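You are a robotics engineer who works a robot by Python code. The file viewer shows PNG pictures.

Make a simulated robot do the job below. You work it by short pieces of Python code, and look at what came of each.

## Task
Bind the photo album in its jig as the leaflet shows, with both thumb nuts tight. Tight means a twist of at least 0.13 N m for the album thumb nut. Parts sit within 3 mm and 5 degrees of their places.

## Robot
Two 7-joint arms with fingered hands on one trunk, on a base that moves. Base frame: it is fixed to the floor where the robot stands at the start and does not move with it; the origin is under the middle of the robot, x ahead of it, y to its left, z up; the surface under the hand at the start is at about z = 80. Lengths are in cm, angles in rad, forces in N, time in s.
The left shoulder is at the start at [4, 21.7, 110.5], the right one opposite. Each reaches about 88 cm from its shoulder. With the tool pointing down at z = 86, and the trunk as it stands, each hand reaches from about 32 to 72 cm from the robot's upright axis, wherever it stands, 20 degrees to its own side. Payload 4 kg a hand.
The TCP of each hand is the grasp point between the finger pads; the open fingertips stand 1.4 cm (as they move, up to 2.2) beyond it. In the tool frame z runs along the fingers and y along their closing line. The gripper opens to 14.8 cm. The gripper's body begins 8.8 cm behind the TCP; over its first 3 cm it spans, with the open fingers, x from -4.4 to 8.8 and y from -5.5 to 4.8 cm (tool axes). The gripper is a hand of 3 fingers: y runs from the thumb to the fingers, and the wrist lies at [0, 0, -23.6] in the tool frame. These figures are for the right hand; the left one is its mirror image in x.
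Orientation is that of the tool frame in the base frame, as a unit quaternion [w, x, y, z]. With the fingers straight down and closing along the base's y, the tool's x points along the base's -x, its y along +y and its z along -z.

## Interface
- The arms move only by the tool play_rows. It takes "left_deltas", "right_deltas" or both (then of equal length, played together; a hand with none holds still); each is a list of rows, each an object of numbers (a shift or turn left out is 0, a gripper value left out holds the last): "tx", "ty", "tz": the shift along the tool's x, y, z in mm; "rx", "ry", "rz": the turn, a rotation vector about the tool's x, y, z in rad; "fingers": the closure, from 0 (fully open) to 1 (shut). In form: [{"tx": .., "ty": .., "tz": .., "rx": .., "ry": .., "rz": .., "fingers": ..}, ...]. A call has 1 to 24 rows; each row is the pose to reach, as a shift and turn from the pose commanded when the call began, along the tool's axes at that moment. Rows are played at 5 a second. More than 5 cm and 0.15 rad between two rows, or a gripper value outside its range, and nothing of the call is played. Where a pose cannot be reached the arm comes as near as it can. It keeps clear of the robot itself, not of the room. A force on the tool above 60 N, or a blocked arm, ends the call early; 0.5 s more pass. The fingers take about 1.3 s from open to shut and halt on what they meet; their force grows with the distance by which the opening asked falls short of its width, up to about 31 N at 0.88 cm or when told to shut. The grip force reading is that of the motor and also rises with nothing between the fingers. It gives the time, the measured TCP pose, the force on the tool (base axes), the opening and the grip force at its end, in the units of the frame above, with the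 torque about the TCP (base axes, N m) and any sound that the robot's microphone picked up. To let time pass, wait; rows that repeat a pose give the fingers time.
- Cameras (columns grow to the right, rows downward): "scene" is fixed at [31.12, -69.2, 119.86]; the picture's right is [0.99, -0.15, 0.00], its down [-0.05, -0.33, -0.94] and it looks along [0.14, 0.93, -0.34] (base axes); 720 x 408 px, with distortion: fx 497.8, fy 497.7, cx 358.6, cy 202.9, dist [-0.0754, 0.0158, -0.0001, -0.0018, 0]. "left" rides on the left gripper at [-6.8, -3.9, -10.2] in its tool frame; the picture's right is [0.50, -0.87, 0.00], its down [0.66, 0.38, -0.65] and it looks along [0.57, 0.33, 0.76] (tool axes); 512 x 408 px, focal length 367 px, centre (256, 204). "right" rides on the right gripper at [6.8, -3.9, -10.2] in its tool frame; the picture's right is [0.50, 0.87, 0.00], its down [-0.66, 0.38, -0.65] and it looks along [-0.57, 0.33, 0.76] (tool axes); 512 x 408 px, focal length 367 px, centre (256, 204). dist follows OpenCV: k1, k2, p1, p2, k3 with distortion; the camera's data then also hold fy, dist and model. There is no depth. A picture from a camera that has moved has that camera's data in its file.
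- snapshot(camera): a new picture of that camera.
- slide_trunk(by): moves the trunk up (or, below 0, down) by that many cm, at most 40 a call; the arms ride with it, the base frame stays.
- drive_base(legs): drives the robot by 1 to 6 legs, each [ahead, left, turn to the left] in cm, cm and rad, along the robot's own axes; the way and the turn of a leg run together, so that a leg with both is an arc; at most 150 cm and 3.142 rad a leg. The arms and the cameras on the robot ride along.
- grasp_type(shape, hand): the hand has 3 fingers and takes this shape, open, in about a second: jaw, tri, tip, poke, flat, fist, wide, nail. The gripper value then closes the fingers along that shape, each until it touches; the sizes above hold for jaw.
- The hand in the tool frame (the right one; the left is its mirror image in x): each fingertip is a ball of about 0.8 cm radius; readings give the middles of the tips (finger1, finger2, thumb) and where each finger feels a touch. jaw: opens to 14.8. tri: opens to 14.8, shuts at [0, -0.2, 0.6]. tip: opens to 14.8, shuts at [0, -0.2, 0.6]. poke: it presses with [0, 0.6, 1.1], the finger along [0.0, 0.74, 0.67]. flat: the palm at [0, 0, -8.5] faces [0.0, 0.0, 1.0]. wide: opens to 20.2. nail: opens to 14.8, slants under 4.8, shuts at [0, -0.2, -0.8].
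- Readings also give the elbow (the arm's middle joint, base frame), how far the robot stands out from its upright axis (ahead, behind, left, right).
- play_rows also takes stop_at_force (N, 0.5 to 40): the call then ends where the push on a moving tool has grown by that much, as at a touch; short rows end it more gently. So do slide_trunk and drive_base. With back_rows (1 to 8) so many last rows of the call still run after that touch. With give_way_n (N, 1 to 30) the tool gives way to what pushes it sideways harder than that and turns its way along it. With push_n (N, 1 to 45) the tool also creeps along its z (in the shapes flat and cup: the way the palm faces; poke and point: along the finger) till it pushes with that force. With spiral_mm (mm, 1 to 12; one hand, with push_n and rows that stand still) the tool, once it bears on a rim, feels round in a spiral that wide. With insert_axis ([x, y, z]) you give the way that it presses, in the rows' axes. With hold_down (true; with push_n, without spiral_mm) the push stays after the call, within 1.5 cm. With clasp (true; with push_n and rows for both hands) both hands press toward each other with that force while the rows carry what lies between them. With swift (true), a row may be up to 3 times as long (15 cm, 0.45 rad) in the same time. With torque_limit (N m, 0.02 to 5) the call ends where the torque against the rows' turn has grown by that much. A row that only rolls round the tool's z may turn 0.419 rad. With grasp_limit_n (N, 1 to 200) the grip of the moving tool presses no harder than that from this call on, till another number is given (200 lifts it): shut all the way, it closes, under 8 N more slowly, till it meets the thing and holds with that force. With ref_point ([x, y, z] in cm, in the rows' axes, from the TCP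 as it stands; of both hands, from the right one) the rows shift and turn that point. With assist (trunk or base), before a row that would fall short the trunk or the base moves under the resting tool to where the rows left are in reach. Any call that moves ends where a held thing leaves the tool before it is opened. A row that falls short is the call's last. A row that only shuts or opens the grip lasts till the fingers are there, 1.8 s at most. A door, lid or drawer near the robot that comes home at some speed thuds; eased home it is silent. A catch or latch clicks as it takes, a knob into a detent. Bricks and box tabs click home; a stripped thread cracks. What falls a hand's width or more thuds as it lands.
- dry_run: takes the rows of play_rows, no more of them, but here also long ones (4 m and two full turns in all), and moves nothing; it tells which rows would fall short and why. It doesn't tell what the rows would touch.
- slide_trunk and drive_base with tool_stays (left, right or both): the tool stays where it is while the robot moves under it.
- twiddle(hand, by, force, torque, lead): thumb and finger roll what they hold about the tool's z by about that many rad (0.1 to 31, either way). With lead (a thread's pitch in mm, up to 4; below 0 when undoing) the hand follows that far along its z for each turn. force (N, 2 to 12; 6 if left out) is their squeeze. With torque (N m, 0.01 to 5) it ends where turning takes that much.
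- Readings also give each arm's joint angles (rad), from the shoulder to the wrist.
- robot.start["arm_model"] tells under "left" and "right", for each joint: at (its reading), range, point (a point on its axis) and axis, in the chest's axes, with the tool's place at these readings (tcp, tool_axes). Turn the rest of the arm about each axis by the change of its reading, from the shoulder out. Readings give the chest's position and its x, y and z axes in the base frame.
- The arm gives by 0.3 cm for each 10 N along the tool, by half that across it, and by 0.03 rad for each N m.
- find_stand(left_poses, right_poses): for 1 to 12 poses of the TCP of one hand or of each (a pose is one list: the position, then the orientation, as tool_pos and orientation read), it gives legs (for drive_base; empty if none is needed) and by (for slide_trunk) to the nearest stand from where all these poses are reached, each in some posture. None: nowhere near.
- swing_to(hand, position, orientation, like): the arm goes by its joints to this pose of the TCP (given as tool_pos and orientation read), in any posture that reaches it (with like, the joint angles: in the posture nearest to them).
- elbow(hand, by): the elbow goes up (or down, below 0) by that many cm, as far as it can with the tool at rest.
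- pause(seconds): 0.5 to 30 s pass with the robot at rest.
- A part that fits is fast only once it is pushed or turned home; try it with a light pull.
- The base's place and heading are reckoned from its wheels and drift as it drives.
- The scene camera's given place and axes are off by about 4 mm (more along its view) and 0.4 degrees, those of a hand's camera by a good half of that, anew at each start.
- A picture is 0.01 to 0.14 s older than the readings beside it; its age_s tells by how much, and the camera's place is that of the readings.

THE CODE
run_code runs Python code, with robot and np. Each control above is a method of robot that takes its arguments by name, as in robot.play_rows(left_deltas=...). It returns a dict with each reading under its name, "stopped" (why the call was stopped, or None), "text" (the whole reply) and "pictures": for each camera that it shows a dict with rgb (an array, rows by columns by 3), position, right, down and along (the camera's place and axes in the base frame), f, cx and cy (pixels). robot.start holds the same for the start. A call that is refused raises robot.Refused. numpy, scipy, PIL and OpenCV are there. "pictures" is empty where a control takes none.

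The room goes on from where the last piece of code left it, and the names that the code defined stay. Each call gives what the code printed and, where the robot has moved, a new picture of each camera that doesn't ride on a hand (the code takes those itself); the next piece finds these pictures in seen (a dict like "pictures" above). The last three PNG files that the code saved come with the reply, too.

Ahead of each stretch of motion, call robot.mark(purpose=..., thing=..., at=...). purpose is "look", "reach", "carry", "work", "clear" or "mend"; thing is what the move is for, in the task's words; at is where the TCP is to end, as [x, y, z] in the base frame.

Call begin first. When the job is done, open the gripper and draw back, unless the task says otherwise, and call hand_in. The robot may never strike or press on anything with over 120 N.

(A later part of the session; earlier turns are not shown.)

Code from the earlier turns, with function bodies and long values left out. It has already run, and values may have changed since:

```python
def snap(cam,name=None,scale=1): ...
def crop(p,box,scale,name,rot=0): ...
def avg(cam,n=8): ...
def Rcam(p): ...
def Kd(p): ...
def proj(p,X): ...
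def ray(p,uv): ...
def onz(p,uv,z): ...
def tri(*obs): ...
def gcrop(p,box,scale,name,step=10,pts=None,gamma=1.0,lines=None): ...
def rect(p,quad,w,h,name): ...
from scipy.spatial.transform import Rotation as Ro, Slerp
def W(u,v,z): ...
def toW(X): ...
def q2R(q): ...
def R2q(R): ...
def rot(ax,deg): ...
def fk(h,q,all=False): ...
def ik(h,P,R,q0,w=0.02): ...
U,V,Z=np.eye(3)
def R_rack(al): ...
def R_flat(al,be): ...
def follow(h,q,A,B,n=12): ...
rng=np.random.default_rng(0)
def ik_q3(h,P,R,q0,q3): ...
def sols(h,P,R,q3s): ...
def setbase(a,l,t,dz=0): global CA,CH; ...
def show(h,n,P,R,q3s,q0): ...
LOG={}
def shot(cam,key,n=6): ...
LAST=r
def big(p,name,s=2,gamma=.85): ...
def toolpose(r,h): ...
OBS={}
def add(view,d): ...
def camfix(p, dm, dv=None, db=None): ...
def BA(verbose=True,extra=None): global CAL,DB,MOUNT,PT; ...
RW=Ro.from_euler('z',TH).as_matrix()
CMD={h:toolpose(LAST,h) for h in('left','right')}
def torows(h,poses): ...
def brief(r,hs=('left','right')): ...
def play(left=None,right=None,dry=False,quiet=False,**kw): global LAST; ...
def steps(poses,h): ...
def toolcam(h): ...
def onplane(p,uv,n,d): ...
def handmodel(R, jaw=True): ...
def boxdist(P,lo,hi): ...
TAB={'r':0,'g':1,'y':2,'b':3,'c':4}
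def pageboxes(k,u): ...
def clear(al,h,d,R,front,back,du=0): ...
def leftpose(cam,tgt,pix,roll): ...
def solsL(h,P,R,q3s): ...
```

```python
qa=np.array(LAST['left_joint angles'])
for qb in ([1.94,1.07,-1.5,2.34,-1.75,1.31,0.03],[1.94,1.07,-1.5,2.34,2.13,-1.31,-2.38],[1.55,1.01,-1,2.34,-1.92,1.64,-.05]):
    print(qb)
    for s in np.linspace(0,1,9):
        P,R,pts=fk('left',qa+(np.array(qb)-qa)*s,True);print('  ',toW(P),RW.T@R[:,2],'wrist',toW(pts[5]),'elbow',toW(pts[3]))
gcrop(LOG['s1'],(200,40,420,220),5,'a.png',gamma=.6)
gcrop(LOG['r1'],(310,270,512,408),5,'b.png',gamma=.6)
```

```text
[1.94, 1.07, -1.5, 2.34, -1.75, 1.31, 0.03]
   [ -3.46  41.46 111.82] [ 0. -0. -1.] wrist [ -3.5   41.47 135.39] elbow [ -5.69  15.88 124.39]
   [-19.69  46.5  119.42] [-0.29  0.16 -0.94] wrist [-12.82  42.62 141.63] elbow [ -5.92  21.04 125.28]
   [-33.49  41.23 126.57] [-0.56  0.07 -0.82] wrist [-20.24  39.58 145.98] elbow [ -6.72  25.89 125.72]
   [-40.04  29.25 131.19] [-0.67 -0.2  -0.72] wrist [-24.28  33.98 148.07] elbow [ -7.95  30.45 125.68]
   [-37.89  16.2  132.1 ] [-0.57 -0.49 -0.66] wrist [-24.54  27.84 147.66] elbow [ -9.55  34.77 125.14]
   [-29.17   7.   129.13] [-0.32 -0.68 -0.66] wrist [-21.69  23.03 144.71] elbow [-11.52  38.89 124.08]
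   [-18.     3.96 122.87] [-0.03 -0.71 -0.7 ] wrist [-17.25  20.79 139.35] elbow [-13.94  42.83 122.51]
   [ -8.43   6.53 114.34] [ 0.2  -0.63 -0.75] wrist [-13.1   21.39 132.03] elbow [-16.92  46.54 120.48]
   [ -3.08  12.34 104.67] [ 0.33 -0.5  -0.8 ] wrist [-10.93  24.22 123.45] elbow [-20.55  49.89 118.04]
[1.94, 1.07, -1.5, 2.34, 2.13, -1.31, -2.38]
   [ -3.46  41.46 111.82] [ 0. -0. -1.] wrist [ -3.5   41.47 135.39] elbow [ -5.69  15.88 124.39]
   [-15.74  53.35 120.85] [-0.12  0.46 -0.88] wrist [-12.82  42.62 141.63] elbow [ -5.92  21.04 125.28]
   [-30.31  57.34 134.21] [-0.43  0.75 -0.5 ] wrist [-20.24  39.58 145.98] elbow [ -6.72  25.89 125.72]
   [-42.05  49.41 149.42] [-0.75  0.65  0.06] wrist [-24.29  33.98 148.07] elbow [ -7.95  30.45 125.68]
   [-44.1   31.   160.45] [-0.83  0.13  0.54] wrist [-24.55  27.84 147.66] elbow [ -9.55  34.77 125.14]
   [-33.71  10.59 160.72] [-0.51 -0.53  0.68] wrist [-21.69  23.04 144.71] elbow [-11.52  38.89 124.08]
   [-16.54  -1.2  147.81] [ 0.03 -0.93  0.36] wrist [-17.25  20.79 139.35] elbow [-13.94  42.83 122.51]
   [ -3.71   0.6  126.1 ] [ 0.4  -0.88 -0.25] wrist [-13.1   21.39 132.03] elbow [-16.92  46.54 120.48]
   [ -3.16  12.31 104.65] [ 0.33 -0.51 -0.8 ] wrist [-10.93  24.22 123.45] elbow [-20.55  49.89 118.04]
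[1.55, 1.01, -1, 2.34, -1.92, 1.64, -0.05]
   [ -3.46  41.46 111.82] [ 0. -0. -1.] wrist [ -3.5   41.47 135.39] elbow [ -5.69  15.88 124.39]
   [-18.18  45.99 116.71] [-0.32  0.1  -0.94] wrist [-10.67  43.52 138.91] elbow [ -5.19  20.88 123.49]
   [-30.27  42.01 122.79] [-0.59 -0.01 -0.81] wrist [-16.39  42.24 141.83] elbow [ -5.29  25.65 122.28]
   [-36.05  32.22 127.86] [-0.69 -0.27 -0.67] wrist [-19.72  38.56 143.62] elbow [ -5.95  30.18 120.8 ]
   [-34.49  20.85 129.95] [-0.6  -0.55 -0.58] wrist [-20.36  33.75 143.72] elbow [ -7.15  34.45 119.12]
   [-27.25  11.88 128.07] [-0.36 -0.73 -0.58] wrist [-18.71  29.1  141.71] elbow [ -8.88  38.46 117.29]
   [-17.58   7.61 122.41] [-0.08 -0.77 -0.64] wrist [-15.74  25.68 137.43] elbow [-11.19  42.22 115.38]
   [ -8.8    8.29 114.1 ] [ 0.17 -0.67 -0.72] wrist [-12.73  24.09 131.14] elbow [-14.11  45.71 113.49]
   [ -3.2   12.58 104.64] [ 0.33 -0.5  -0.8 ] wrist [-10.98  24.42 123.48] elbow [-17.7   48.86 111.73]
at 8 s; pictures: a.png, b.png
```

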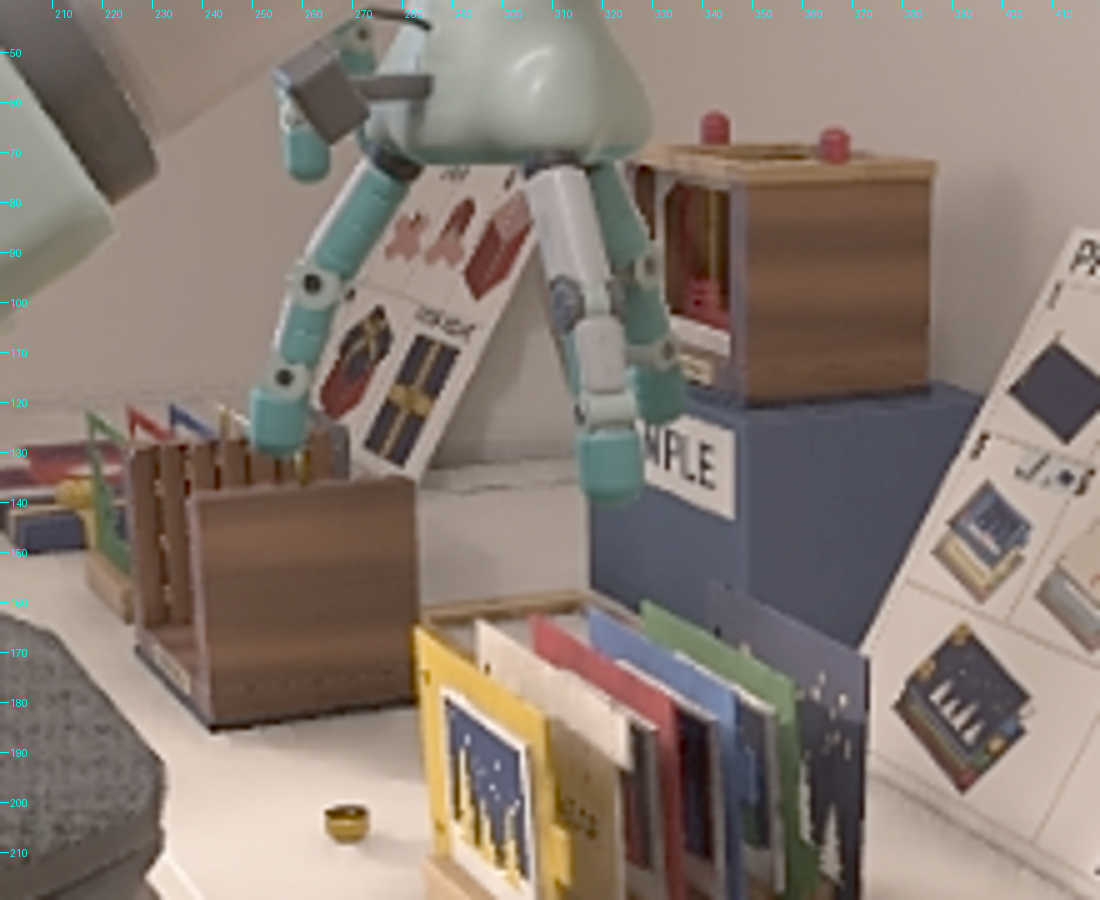

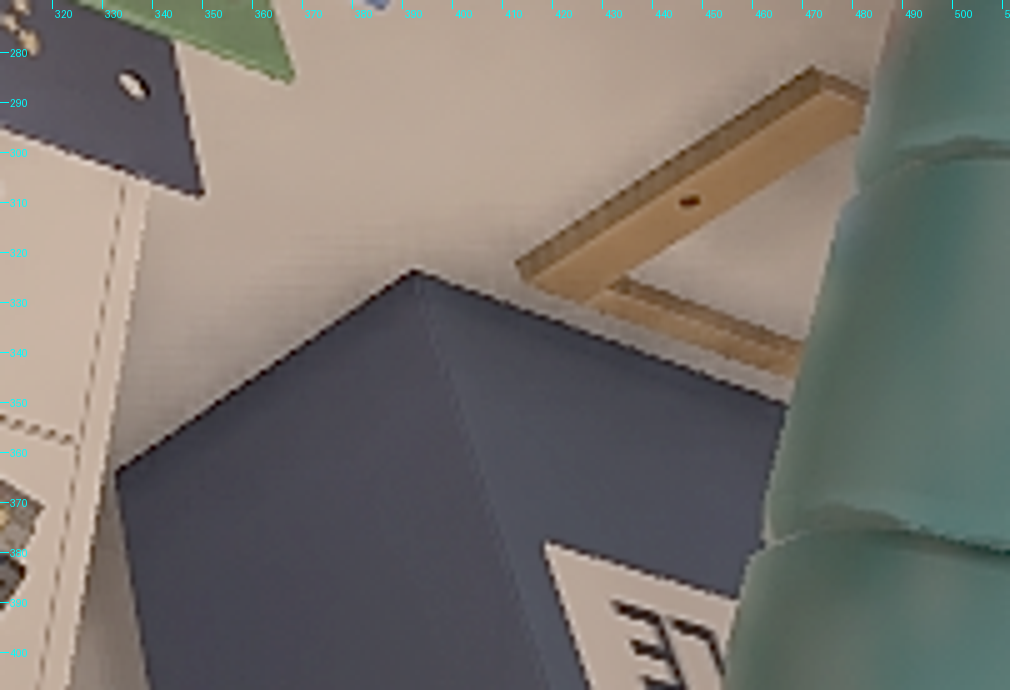

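```python
print('sample box corner',toW(onz(CAL['r1'],(392.5,323.5),80.4)))
def lin(A,B,n,f=None,ease=False):
    sl=Slerp([0,1],Ro.from_matrix([A[1],B[1]]));out=[]
    for i in range(1,n+1):
        s=i/n
        if ease:s=s*s*(3-2*s)
        out.append((A[0]+(B[0]-A[0])*s,sl(s).as_matrix(),f))
    return out
def bez(pts,s):
    pts=[np.array(p,float) for p in pts]
    while len(pts)>1:pts=[a+(b-a)*s for a,b in zip(pts,pts[1:])]
    return pts[0]
def curve(A,via,B,n,f=None,rs=(0,1)):
    sl=Slerp([0,1],Ro.from_matrix([A[1],B[1]]));out=[]
    for i in range(1,n+1):
        s=i/n
        out.append((bez([A[0]]+via+[B[0]],s),sl(np.clip((s-rs[0])/(rs[1]-rs[0]),0,1)).as_matrix(),f))
    return out
Rg=R_rack(14);zt=Rg[:,2]
Mg=W(3.24+.38,7.47+.65,88.5);Pg=Mg-.6*zt
pre=(Pg-4.5*zt,Rg)
path=curve(CMD['right'],[W(3.3,-6,94)],pre,16,.885,(0,.9))
print(steps(path,'right'));r=play(right=path,dry=True)
```

```text
sample box corner [25.6  46.04 80.4 ]
(np.float64(1.2454272303449685), 0.12751558252719583)
every row is in reach
right fingertips at the last pose, as now bent (base frame): [[43.4, 21.0, 91.2], [43.5, 20.4, 88.3], [41.1, 20.0, 89.7]]
at 8 s; pictures: scene
```

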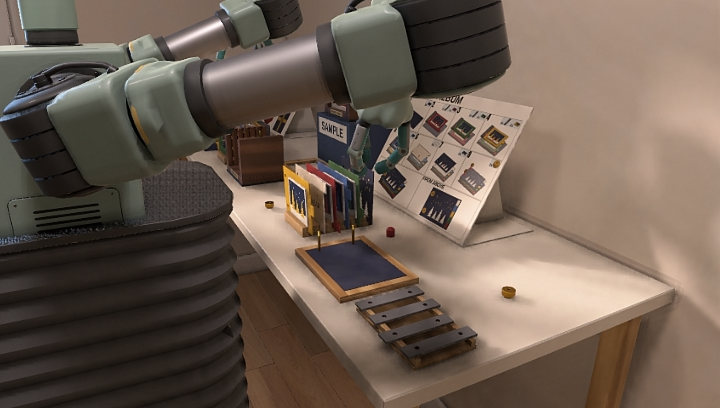

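```python
POSTS=[toW(PT['At']),toW(PT['Bt'])];ZT=85.45
def fullmodel(R):
    m=handmodel(R)
    palm=[[3.2*np.cos(a),3.2*np.sin(a),z,1.7] for a in np.radians([30,150,270]) for z in(-10.4,-12)]+[[0,0,-11,3.3],[0,0,-16,3.5],[0,0,-23.6,6.],[6.8,-3.9,-11.2,2.0]]
    return np.r_[m,np.array(palm)]
def clr(poses,R=1.7):
    m=fullmodel(R);out=[]
    for p in poses:
        P=toW(m[:,:3]@p[1].T+p[0]);r=m[:,3]
        dp=min((boxdist(P,np.array([c[0]-.25,c[1]-.25,80]),np.array([c[0]+.25,c[1]+.25,ZT]))-r).min() for c in POSTS)
        dj=(boxdist(P,np.array([-7.4,-17.3,80]),np.array([7.2,2.7,81.5]))-r).min()
        ds=(boxdist(P,np.array([-7.5,-36,80]),np.array([5,-20.3,82.25]))-r).min()
        dt=(P[:,2]-r-80.4).min()
        out.append((dp,dj,ds,dt))
    return np.array(out)
print(clr(path).min(0),clr(lin(pre,(Pg,Rg),6),1.5).min(0))
r=play(right=path,left=[(CMD['left'][0],CMD['left'][1],.87)]*len(path))
a=shot('right','r3');big(a,'a.png')
```

```text
[1.58 4.24 7.21 5.34] [1.48 3.21 6.94 4.31]
t 12.2 stopped None
left W [ -2.95  41.53 111.48] err [-0.15 -0.01  0.12] [0. 0. 0.] F [-0.22 -0.35  0.3 ] T [0.03 0.01 0.02] w 1.85 gf 0.0
   q [1.927, -0.168, 1.22, 1.637, 0.178, 2.508, 2.115] elbow [ -5.64  15.97 124.55] tips [[-1.53, 0.9, 0.63], [1.38, 0.89, 0.65], [0.0, -1.82, 0.59]]
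right W [ 3.48  2.96 89.78] err [-0.14 -0.21  0.05] [-0.13  0.06  0.02] F [0.  0.  0.1] T [-0.01  0.03  0.01] w 1.69 gf 0.1
   q [1.011, 0.623, -1.239, 1.792, -1.208, 0.686, -2.775] elbow [-12.38 -42.76  94.96] tips [[1.39, 0.8, 0.62], [-1.35, 0.74, 0.6], [-0.04, -1.54, 0.59]]
   > left joints allow a turn about the tool's z of: [6.283, -1.222]
   > right joints allow a turn about the tool's z of: [6.283, -0.175]
at 12 s; pictures: scene, a.png
```

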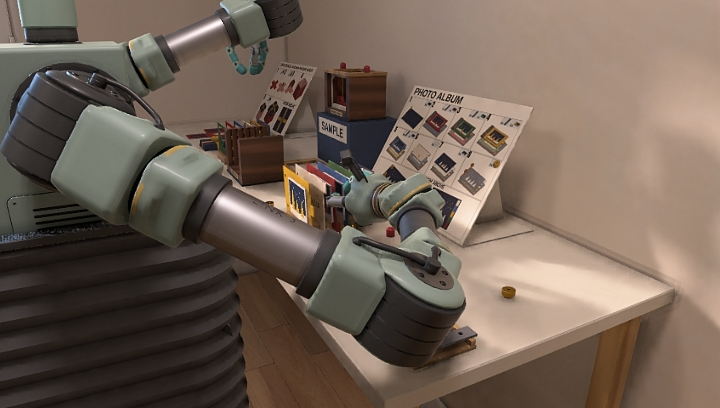

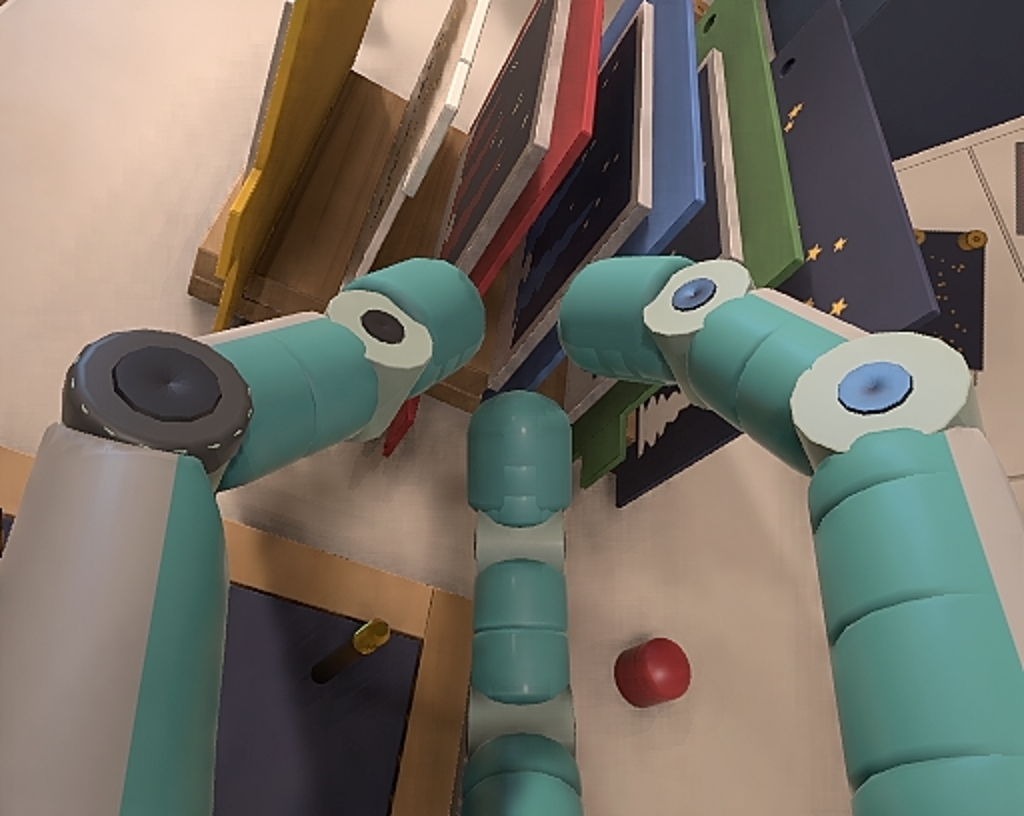

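```python
def camat(h,P,R):
    t=toolcam(h);return {**t,'position':P+R@t['position'],'right':R@t['right'],'down':R@t['down'],'along':R@t['along']}
for cam,pix,roll in[(W(1.5,18,115),(256,76),0),(W(0,18,114.5),(256,76),10),(W(0,17,114),(256,76),20)]:
    P,R=leftpose(cam,W(0,0,85),pix,roll);c=camat('left',P,R)
    print('TCP',toW(P),RW.T@R[:,2])
    print(proj(c,[W(-3.6,0,85.4),W(3.4,0,85.4),W(-5.6,1,85.4),W(5.4,1,85.4),W(-5.6,-14,83),W(5.4,-14,83),W(3.2,7.5,88.5),W(8.5,7.5,90),W(-2,7.5,90)]).round(0).tolist())
    m=fullmodel(1.8);m[:,0]*=-1;Pm=toW(m[:,:3]@R.T+P)
    print(' low',(Pm[:,2]-m[:,3]).min(),'dist to post axis',(np.hypot(Pm[:,0],Pm[:,1])-m[:,3]).min(), 'vmin',(Pm[:,1]-m[:,3]).min())
p=LOG['r3']
gcrop(p,(90,0,310,170),6,'a.png',gamma=.8)
gcrop(p,(270,0,490,260),5,'b.png',gamma=.7)
gcrop(p,(110,190,290,370),6,'c.png',gamma=.7)
```

```text
TCP [ -2.56  11.69 104.49] [ 0.33 -0.49 -0.81]
[[258.0, 117.0], [258.0, 34.0], [249.0, 140.0], [248.0, 7.0], [349.0, 123.0], [358.0, 19.0], [189.0, 32.0], [193.0, -66.0], [202.0, 111.0]]
 low 102.56877697910505 dist to post axis 9.478952925948096 vmin 9.367733096614167
TCP [ -3.48  12.05 103.58] [ 0.36 -0.54 -0.76]
[[265.0, 117.0], [251.0, 34.0], [260.0, 141.0], [237.0, 9.0], [358.0, 109.0], [349.0, 4.0], [183.0, 40.0], [171.0, -58.0], [208.0, 116.0]]
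 low 101.51936691498521 dist to post axis 9.963216410125552 vmin 9.619387740865772
TCP [ -3.32  11.76 102.67] [ 0.35 -0.58 -0.74]
[[272.0, 116.0], [244.0, 34.0], [270.0, 141.0], [225.0, 12.0], [367.0, 90.0], [341.0, -17.0], [175.0, 54.0], [145.0, -42.0], [212.0, 126.0]]
 low 100.4841712326751 dist to post axis 9.617742940517143 vmin 9.220648550176824
at 12 s; pictures: a.png, b.png, c.png
```

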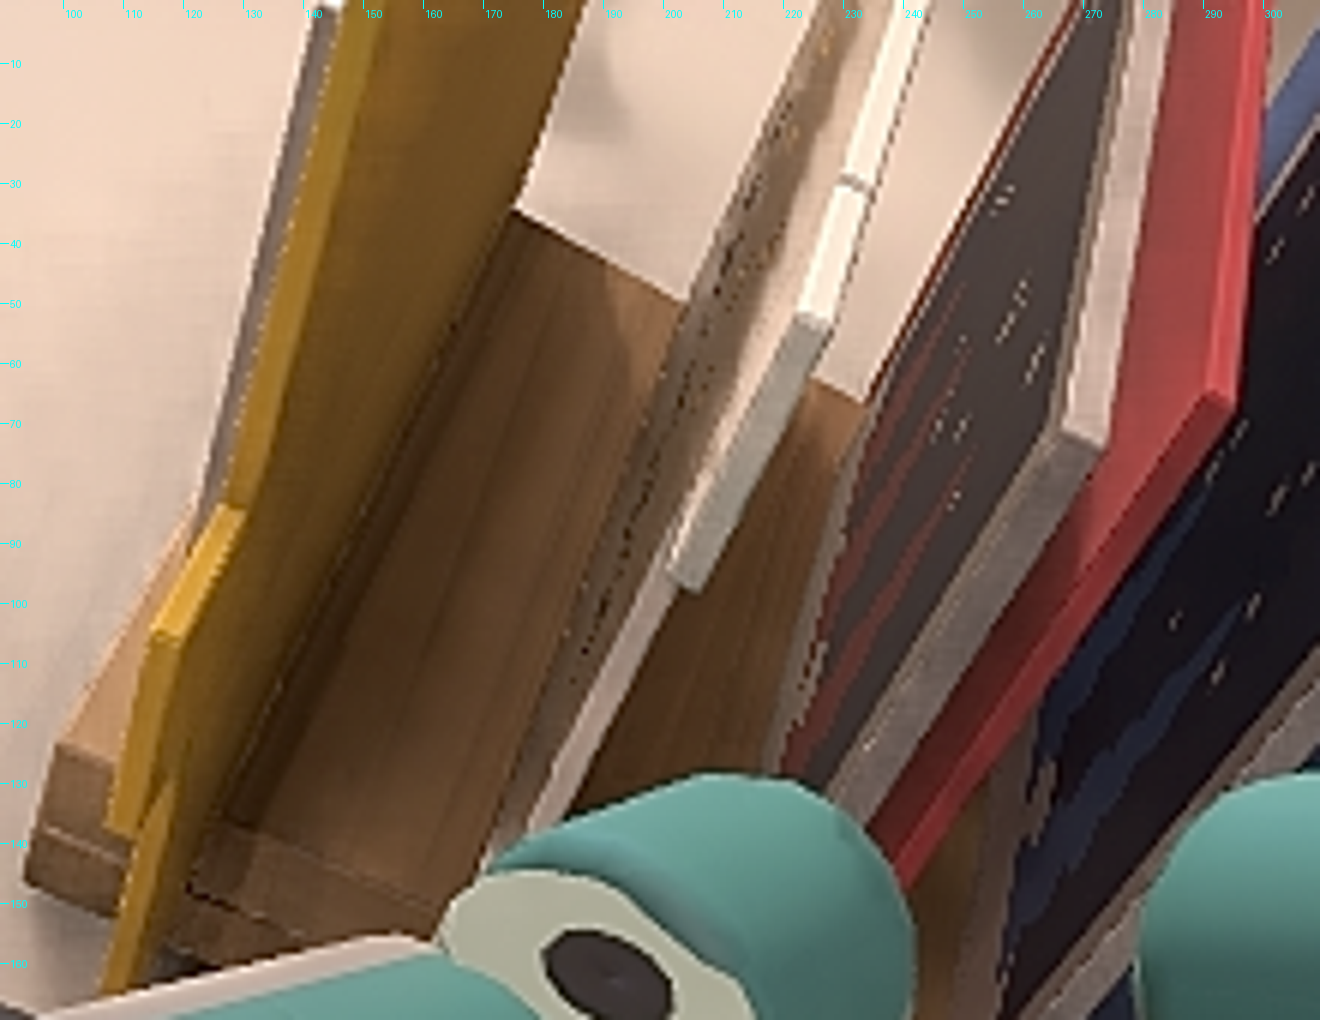

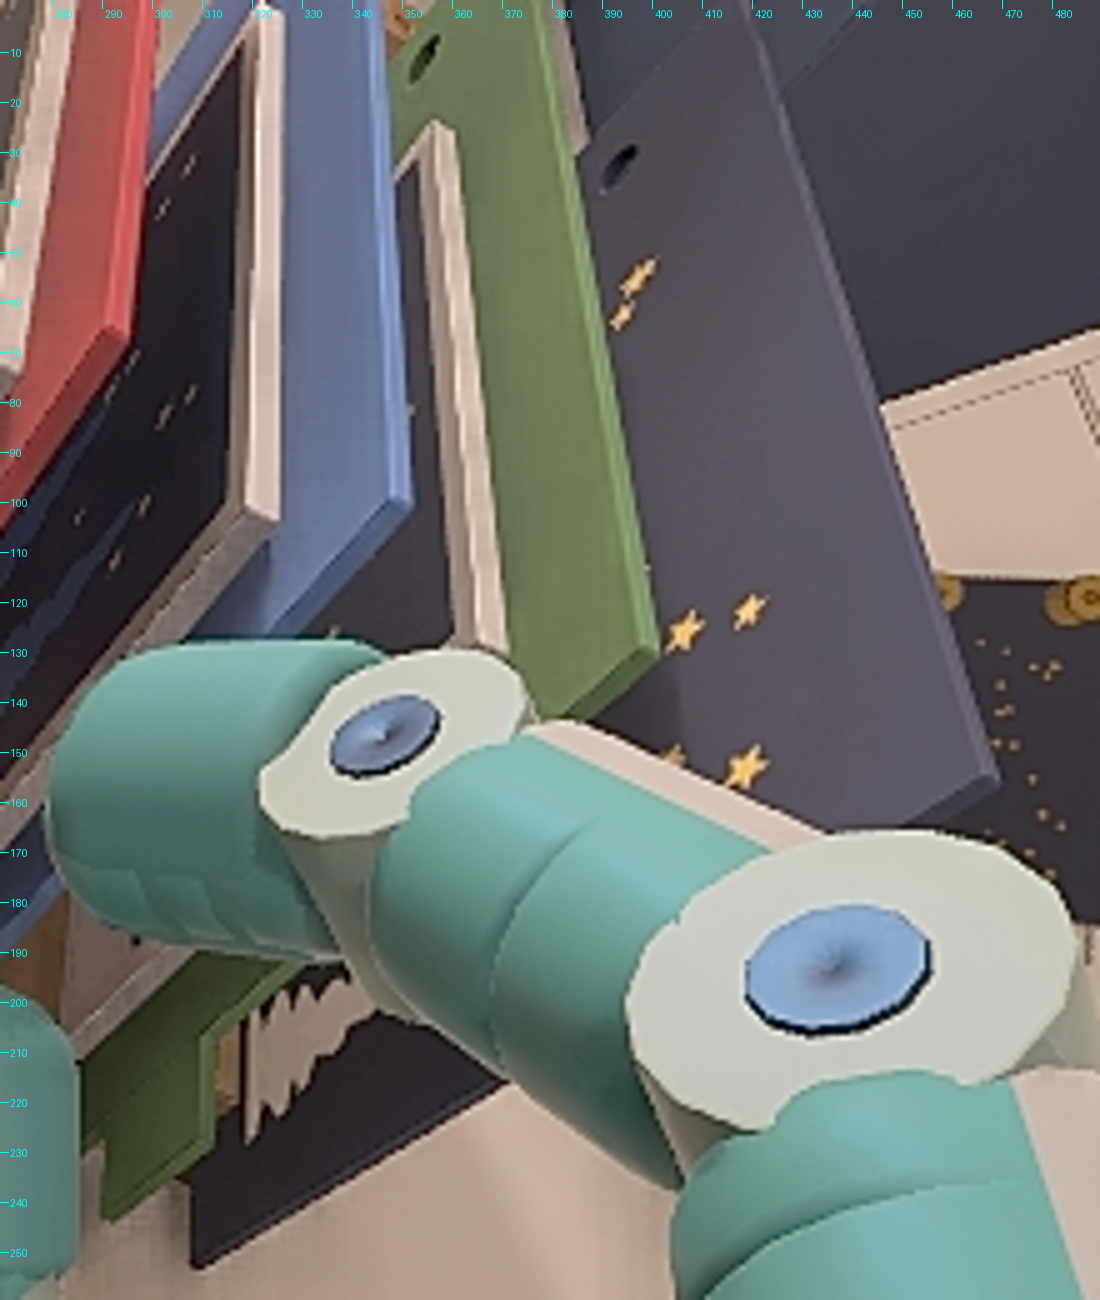

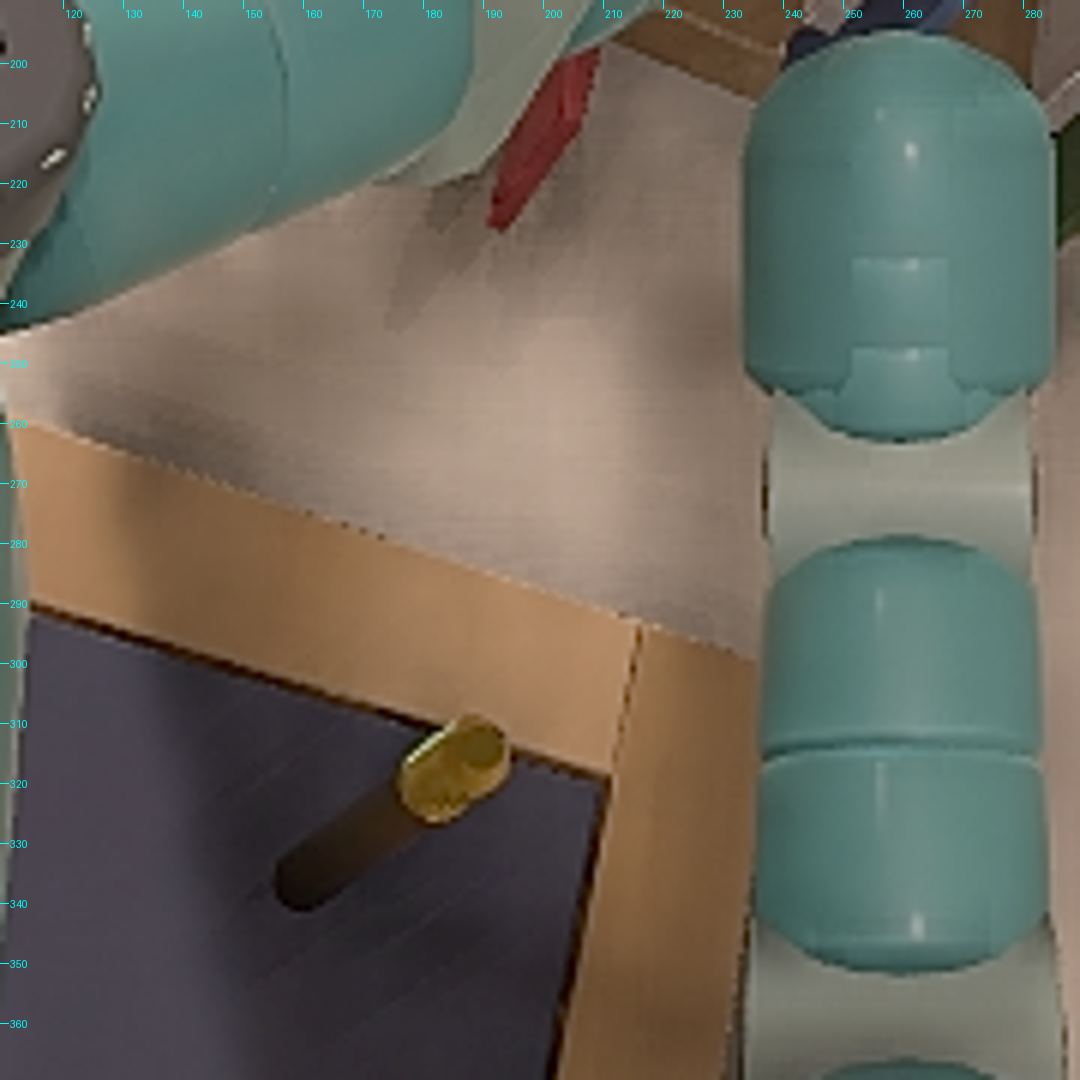

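```python
add('r3',{'cTT':(225.3,52.8),'rTR':(292.3,65.7),'bTR':(349.1,99.5),'gTR':(399.1,128.9),'kTR':(467.5,154.5),'kBR':(308.9,252.7),'kH':(393.5,33.1),'gH':(354.5,11.3),'Bt':(190.2,313.7),'Bb':(160,336.5),'iFL':(211.3,318.8),'rTabB':(192.3,227.3)})
add('r1',{'gH':(355.8,266.9)})
PL,RL=leftpose(W(1.2,17.7,114.7),W(0,0,85),(256,70),0)
qL,e=ik_q3('left',PL,RL,np.array([1.94,1.07,-1.5,2.34,-1.75,1.31,0.03]),-1.5);print(toW(PL),qL,e)
robot.mark(purpose='look',thing='posts of the jig',at=[float(x) for x in PL])
try:
    r=robot.swing_to(hand='left',position=[float(x) for x in PL],orientation=R2q(RL),like=[float(x) for x in qL]);LAST=r
    CMD['left']=(PL,RL);brief(r)
    b=shot('left','l2',10);big(b,'a.png')
except robot.Refused as e: print('refused',e)
```

```text
[ -2.94  11.44 104.19] [ 1.93  1.03 -1.5   2.33 -1.78  1.33  0.05] 5.085860509151184e-14
refused it found no way there; nothing moved
at 12 s; pictures: scene
```

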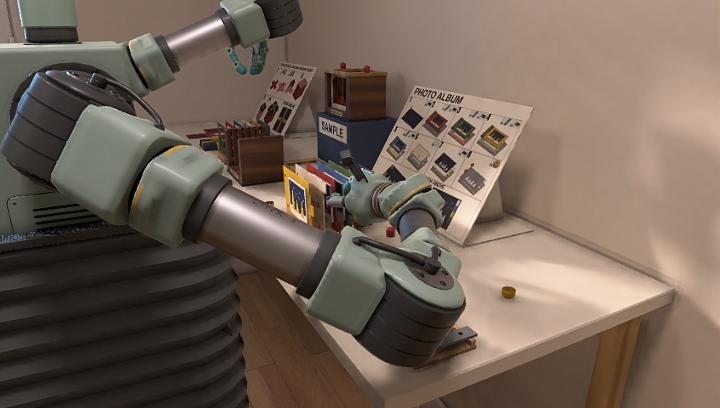

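```python
for cam,pix,roll in[(W(1.2,17.7,115),(256,72),35),(W(1.2,17,115.5),(256,76),50),(W(1.2,16,116),(256,84),70),(W(1.2,16,116),(256,90),90),(W(1.2,17,115),(200,80),50),(W(1.2,17,115),(310,80),50)]:
    P,R=leftpose(cam,W(0,0,85),pix,roll);c=camat('left',P,R)
    print(roll,pix,'TCP',toW(P),RW.T@R[:,2])
    print(proj(c,[W(-3.6,0,85.4),W(3.4,0,85.4),W(-5.6,1,85.4),W(5.4,1,85.4),W(-5.6,-14,83),W(5.4,-14,83),W(3.2,7.5,88.5),W(8.5,7.5,90),W(-2,7.5,90)]).round(0).tolist())
    m=fullmodel(1.8);m[:,0]*=-1;Pm=toW(m[:,:3]@R.T+P)
    print(' low',(Pm[:,2]-m[:,3]).min().round(1),'vmin',(Pm[:,1]-m[:,3]).min().round(1))
    q,e=follow('left',np.array(LAST['left_joint angles']),CMD['left'],(P,R));print(' ',q,round(e,2))
    play(left=lin(CMD['left'],(P,R),14),dry=True)
```

```text
35 (256, 72) TCP [ -2.21  13.27 103.36] [ 0.26 -0.66 -0.71]
[[280.0, 105.0], [235.0, 36.0], [285.0, 129.0], [212.0, 21.0], [365.0, 53.0], [313.0, -43.0], [179.0, 76.0], [132.0, -3.0], [230.0, 132.0]]
 low 101.0 vmin 10.7
  [ 2.46 -0.39  2.33  2.26  0.81  1.92  2.6 ] 0.35
left hand would fall short: row 7, 8, 9, 10, 11, 12, 13, 14 (row 7: the arm would meet the robot's body; short by 1.0 cm and 0.035 rad; another posture of the arm reaches the last pose; with assist the robot looks for a place from which the rows are in reach)
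left fingertips at the last pose, as now bent (base frame): [[35.3, 28.7, 102.9], [32.7, 27.5, 102.1], [34.4, 26.1, 104.3]]
50 (256, 76) TCP [ -1.49  13.36 103.41] [ 0.2  -0.7  -0.68]
[[288.0, 101.0], [228.0, 48.0], [298.0, 124.0], [202.0, 39.0], [361.0, 25.0], [285.0, -53.0], [183.0, 102.0], [122.0, 42.0], [244.0, 142.0]]
 low 100.9 vmin 10.8
  [ 2.37 -0.39  2.27  2.18  0.69  2.11  2.26] 0.01
every row is in reach
left fingertips at the last pose, as now bent (base frame): [[36.2, 28.7, 103.2], [33.5, 28.2, 102.0], [34.6, 26.3, 104.3]]
70 (256, 84) TCP [ -0.35  13.04 103.53] [ 0.1  -0.75 -0.66]
[[294.0, 96.0], [221.0, 68.0], [311.0, 114.0], [195.0, 70.0], [342.0, -7.0], [242.0, -50.0], [197.0, 135.0], [125.0, 103.0], [265.0, 153.0]]
 low 100.9 vmin 10.8
  [ 2.28 -0.39  2.21  2.05  0.52  2.34  1.84] 0.0
every row is in reach
left fingertips at the last pose, as now bent (base frame): [[37.6, 28.2, 103.7], [35.1, 28.6, 102.0], [35.1, 26.4, 104.3]]
90 (256, 90) TCP [  0.77  13.01 103.45] [-0.03 -0.78 -0.63]
[[296.0, 88.0], [218.0, 88.0], [319.0, 98.0], [196.0, 98.0], [307.0, -27.0], [201.0, -28.0], [218.0, 158.0], [144.0, 153.0], [287.0, 152.0]]
 low 100.7 vmin 11.1
  [ 2.19 -0.37  2.19  1.88  0.32  2.55  1.42] 0.0
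every row is in reach
left fingertips at the last pose, as now bent (base frame): [[38.6, 28.0, 103.9], [36.6, 29.1, 101.9], [35.6, 27.0, 104.0]]
50 (200, 80) TCP [ -3.07  11.17 104.3 ] [ 0.22 -0.72 -0.65]
[[224.0, 115.0], [179.0, 42.0], [228.0, 140.0], [156.0, 24.0], [308.0, 69.0], [261.0, -29.0], [117.0, 78.0], [66.0, -8.0], [169.0, 140.0]]
 low 102.1 vmin 8.7
  [ 2.47 -0.39  2.37  2.27  0.75  2.01  2.67] 0.02
every row is in reach
left fingertips at the last pose, as now bent (base frame): [[35.1, 26.4, 103.7], [32.5, 25.0, 103.2], [34.4, 24.0, 105.4]]
50 (310, 80) TCP [  1.14  14.22 102.39] [ 0.22 -0.72 -0.65]
[[349.0, 94.0], [275.0, 63.0], [366.0, 112.0], [249.0, 64.0], [405.0, -10.0], [303.0, -53.0], [247.0, 128.0], [179.0, 92.0], [316.0, 148.0]]
 low 99.8 vmin 11.8
  [ 2.24 -0.39  2.18  2.1   0.67  2.29  1.8 ] 0.01
every row is in reach
left fingertips at the last pose, as now bent (base frame): [[38.6, 30.0, 102.7], [36.2, 30.2, 100.9], [36.3, 28.0, 103.0]]
at 12 s; pictures: scene
```

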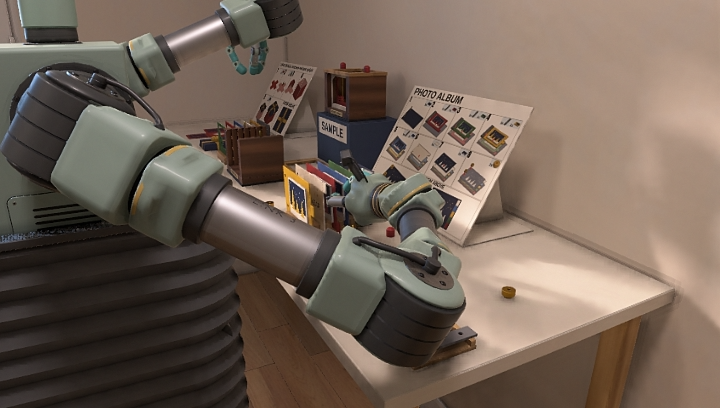

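```python
PL,RL=leftpose(W(0.6,15.3,115.3),W(0,0,85),(228,86),62);c=camat('left',PL,RL)
print(toW(PL),proj(c,[W(-3.6,0,85.4),W(3.4,0,85.4),W(-5.6,1,85.4),W(5.4,1,85.4),W(-5.6,-14,83),W(5.4,-14,83)]).round(0).tolist())
m=fullmodel(1.8);m[:,0]*=-1;Pm=toW(m[:,:3]@RL.T+PL);print((Pm[:,2]-m[:,3]).min().round(1),(Pm[:,1]-m[:,3]).min().round(1))
path=lin(CMD['left'],(PL,RL),14);print(steps(path,'left'))
r=play(left=path,dry=True)
if 'every row' in r['text']:
    robot.mark(purpose='look',thing='posts of the jig',at=[float(x) for x in PL])
    r=play(left=path);brief(r,['right'])
    b=shot('left','l2',10);big(b,'a.png')
```

```text
[ -2.31  11.48 103.31] [[262.0, 110.0], [197.0, 58.0], [274.0, 133.0], [170.0, 51.0], [334.0, 28.0], [253.0, -48.0]]
100.8 9.0
(np.float64(2.2231196096175196), 0.06420484706038909)
every row is in reach
left fingertips at the last pose, as now bent (base frame): [[36.1, 26.6, 103.1], [33.4, 26.1, 101.9], [34.3, 24.3, 104.2]]
t 16.8 stopped None
left W [ -2.58  11.55 103.55] err [-0.27  0.07  0.24] [ 0.16  0.06 -0.1 ] F [ 0.06 -0.13  0.3 ] T [-0.02  0.01  0.01] w 1.85 gf 0.0
   q [2.538, -0.283, 2.492, 2.22, 0.771, 1.81, 2.435] elbow [-17.13  11.   138.6 ] tips [[-1.53, 0.9, 0.63], [1.38, 0.89, 0.65], [0.0, -1.82, 0.59]]
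   > left joints allow a turn about the tool's z of: [5.411, 0.0]
t 16.8 stopped None
right W [ 3.47  2.93 89.81] err [-0.15 -0.24  0.08] [-0.02  0.03 -0.09] F [ 0.13  0.06 -0.1 ] T [-0.01  0.03  0.03] w 1.69 gf 0.0
   q [1.016, 0.625, -1.239, 1.796, -1.208, 0.686, -2.768] elbow [-12.27 -43.34  94.97] tips [[1.39, 0.8, 0.62], [-1.35, 0.74, 0.6], [-0.04, -1.54, 0.59]]
   > left joints allow a turn about the tool's z of: [5.411, 0.0]
at 17 s; pictures: scene, a.png
```

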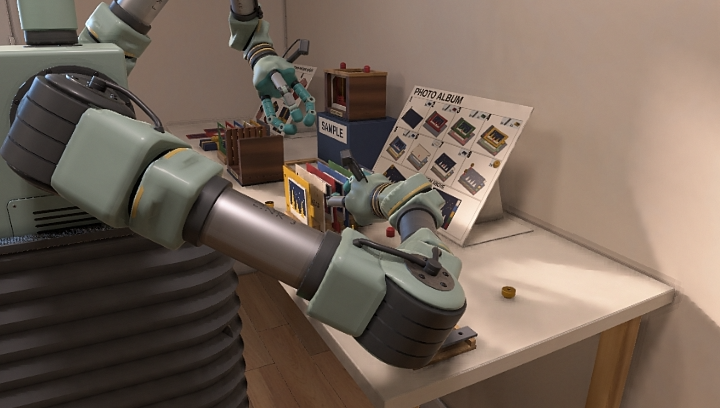

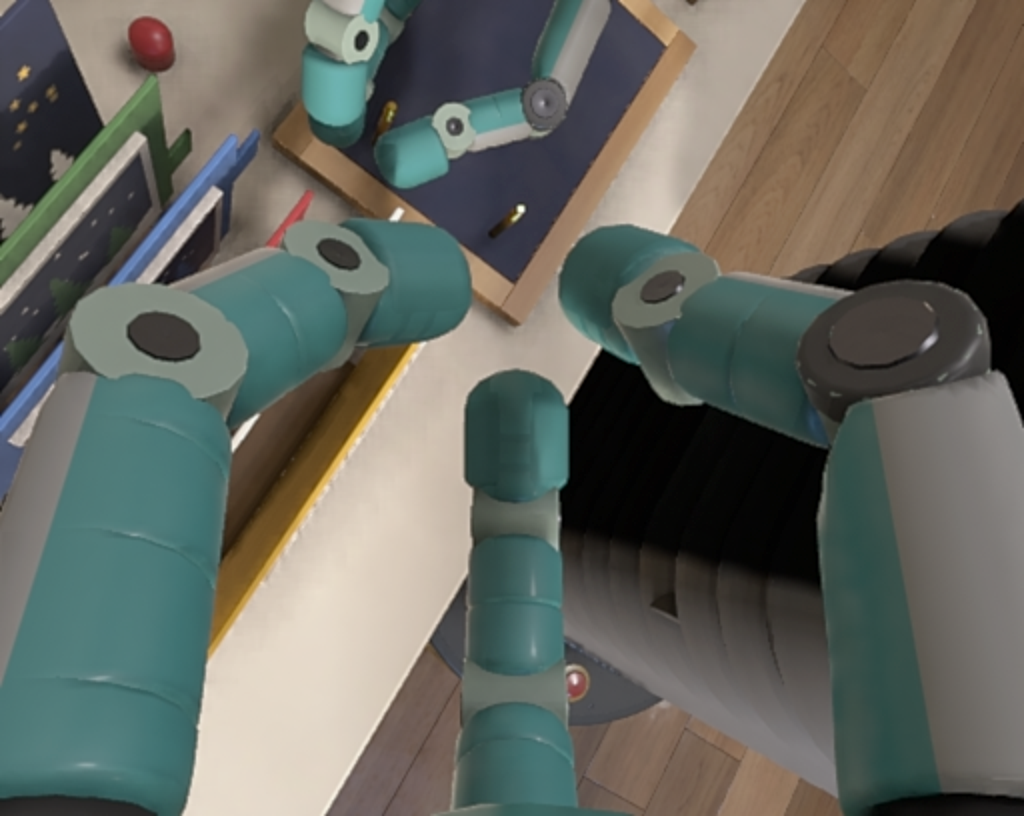

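```python
p=LOG['l2']
gcrop(p,(170,0,360,175),7,'a.png',gamma=.7)
gcrop(p,(40,0,210,130),8,'b.png',gamma=.7)
for k in('At','Bt','Ab','Bb','oNL','oFL','iNL','iNR','oNR','gTR','bTR','rTR','cTT'):print(k,proj(camfix(p,MOUNT['left']),PT[k])[0],end=';')
```

```text
At [257.49 104.88];Bt [192.46  52.89];Ab [243.54 117.23];Bb [184.51  71.31];oNL [258.47 162.7 ];oFL [131.35  67.86];iNL [254.57 142.82];iNR [331.21  21.95];oNR [346.34  21.52];gTR [68.63 37.19];bTR [109.11  67.47];rTR [148.87  95.96];cTT [196.08 104.04];
at 17 s; pictures: a.png, b.png
```

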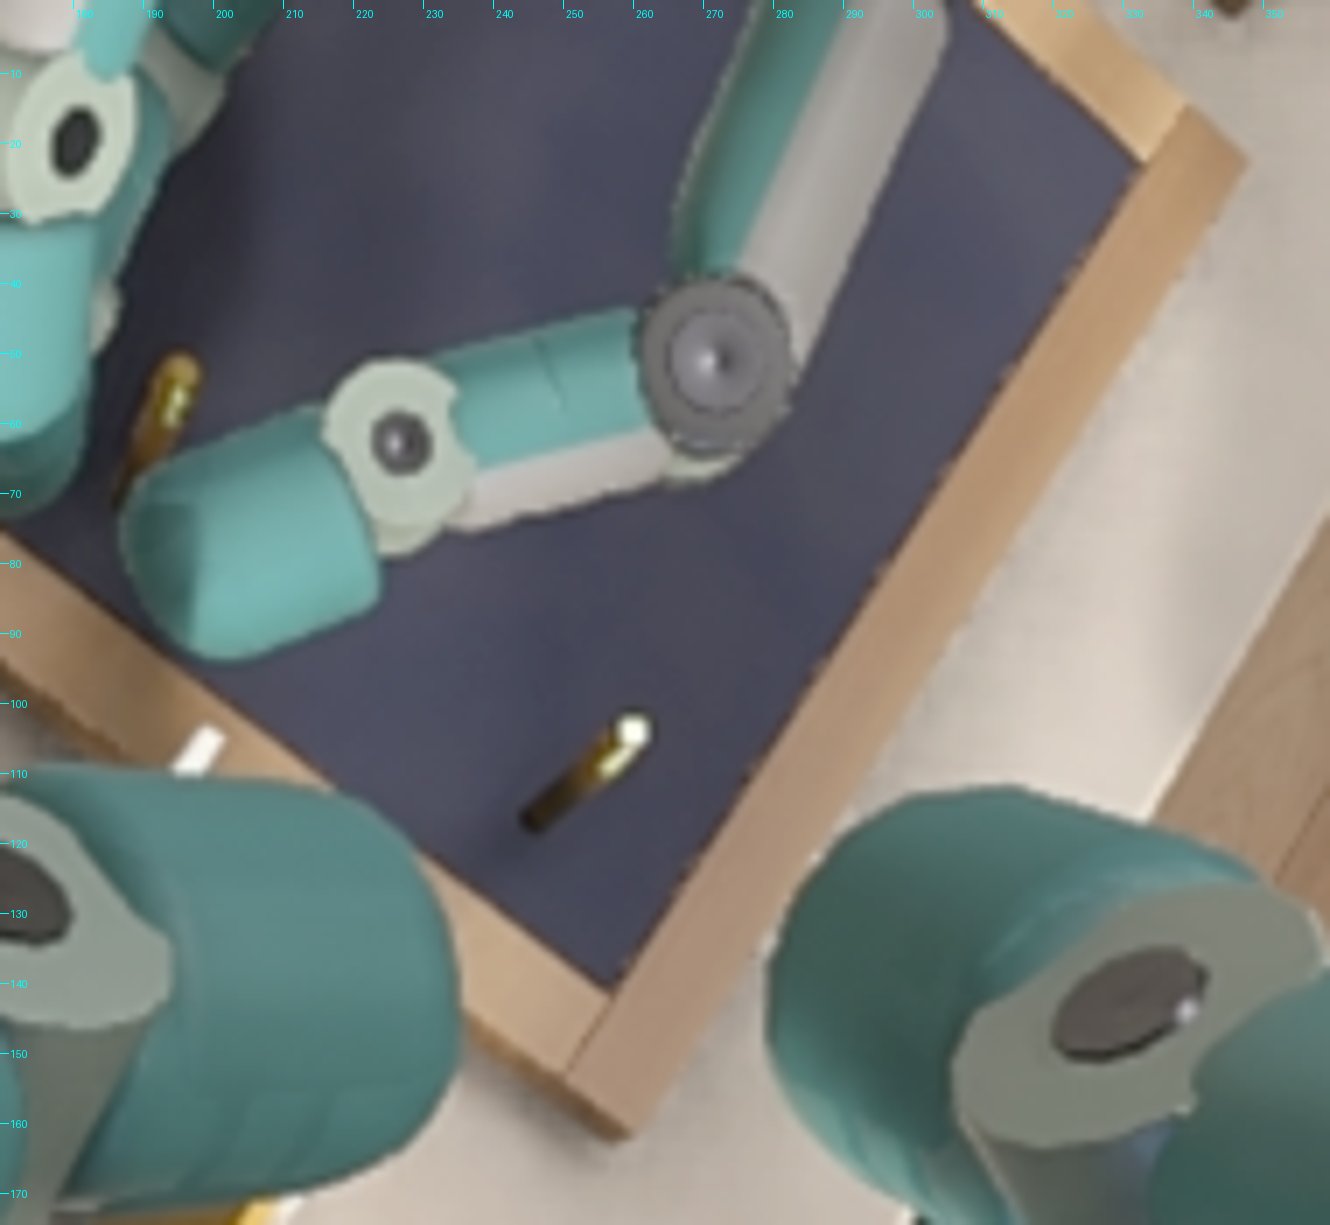

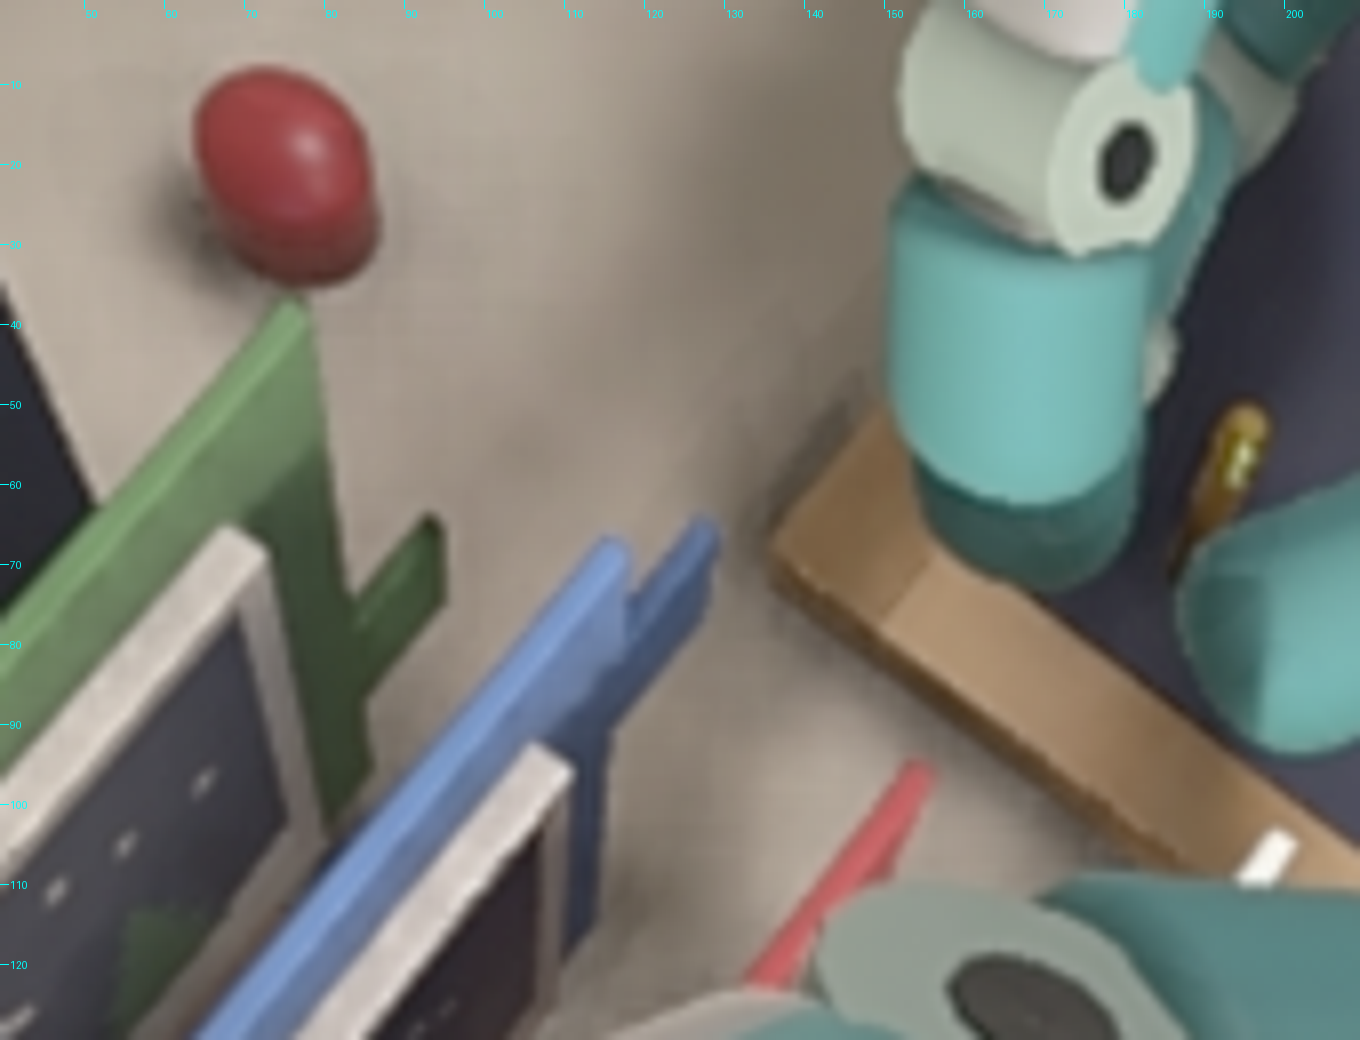

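```python
add('l2',{'At':(259.8,103.9),'Bt':(195.4,52.6),'Ab':(246.2,116.1),'iNL':(256.9,141.4),'oNL':(260.1,161.6),'iNR':(332.9,23.2),'oNR':(348.1,22.4),'gTR':(76.4,36.9),'bTR':(116.1,66.8),'rTR':(154.8,95),'cTT':(200.3,103.6),'oFL':(135.8,67.6)})
# the early picks were on the back edge of each sheet: move them half a thickness
for v in('r0','r1'):
    for k in('yTR','cTT','rTR','bTR','gTR','kTR','yTL','cTL','rTL','bTL','gTL','kTL'):
        if (v,k) in OBS:
            d=proj(CAL[v],PT[k]-RW@U*.06)[0]-proj(CAL[v],PT[k])[0];OBS[(v,k)]=OBS[(v,k)]+d
def extra(D,m): return np.array([(m[1,1]-m[2,1]-.53)/.04,(m[2,0]+.13)/.04,(m[1,0]+.05)/.04,(m[1,3]-m[2,3])/.004])
BA(extra=extra);print()
for k in LOG:
    p=LOG[k]
    if p['cam']!='scene':
        P,R=toolpose(p['last'],p['cam']);print(k,R.T@(p['position']-P),'cal',R.T@(CAL[k]['position']-P) if k in CAL else '')
```

```text
l0 rms 0.41 {'cH': [0.1, 1.1]}
l2 rms 0.2 {}
r0 rms 0.3 {'Bt': [0.3, 1.4]}
r1 rms 0.26 {}
r2 rms 0.28 {}
r3 rms 0.18 {}
s0 rms 0.24 {}
scene [ 0.55 -0.19 -0.52] [ 0.32 -0.06 -0.27]
left [-0.05  0.28 -0.06] [ 0.02 -0.05 -0.03]
right [-0.1  -0.25  0.09] [ 0.1  -0.09  0.24]
drift [-0.11  0.17] 0.4361636880992788
Ab [-3.63 -0.17 81.27]; At [-3.63 -0.16 85.21]; Bb [ 3.37 -0.2  81.26]; Bt [ 3.38 -0.18 85.21]; bTL [ 5.8  22.43 92.08]; bTR [ 5.82  7.5  92.08]; cH [ 0.59 21.35 90.08]; cTL [ 0.53 22.48 92.08]; cTT [ 0.55  6.06 92.07]; cap [12.86  2.2  81.8 ]; gH [ 8.47 21.25 90.18]; gTL [ 8.48 22.39 92.08]; gTR [ 8.49  7.47 92.1 ]; iFL [ 5.72  1.29 81.21]; iFR [  5.66 -15.81  81.22]; iNL [-5.96  1.28 81.24]; iNR [ -5.95 -15.76  81.21]; kBR [11.68  7.5  81.09]; kH [11.76 21.21 90.48]; kTL [11.94 22.77 92.6 ]; kTR [11.83  7.38 92.74]; leafBR [22.94 -8.97 80.2 ]; nut1 [ 17.46 -27.51  81.37]; nut2 [-3.64 29.85 81.45];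 oFL [ 7.14  2.68 81.23]; oFR [  7.11 -17.24  81.22]; oNL [-7.37  2.75 81.22]; oNR [ -7.41 -17.31  81.13]; rH [ 3.16 21.37 90.04]; rTL [ 3.03 22.45 92.07]; rTR [ 3.09  7.48 92.09]; rTabB [ 3.51  6.03 81.2 ]; s1f [  2.3  -21.77  81.97]; s1n [ -4.7  -21.72  81.99]; s2f [  2.31 -25.95  81.97]; yBR [-1.9   7.51 81.09]; yH [-2.27 21.37 90.06]; yH2 [-2.   21.44 83.09]; yTL [-2.37 22.44 92.1 ]; yTR [-2.29  7.46 92.06]; 
r0 [  6.82  -4.18 -10.37] cal [  6.99  -3.9  -10.12]
l0 [ -6.84  -3.98 -10.36] cal [ -6.27  -3.32 -10.57]
r1 [  6.86  -4.   -10.25] cal [  6.93  -4.19 -10.01]
l1 [ -6.74  -3.96 -10.24] cal 
r2 [  6.87  -3.96 -10.21] cal [ 6.92 -4.07 -9.9 ]
r3 [  6.89  -4.   -10.19] cal [  7.04  -4.14 -10.01]
l2 [ -6.76  -4.   -10.17] cal [ -6.64  -3.82 -10.45]
at 17 s; pictures: none, as the robot has not moved
```

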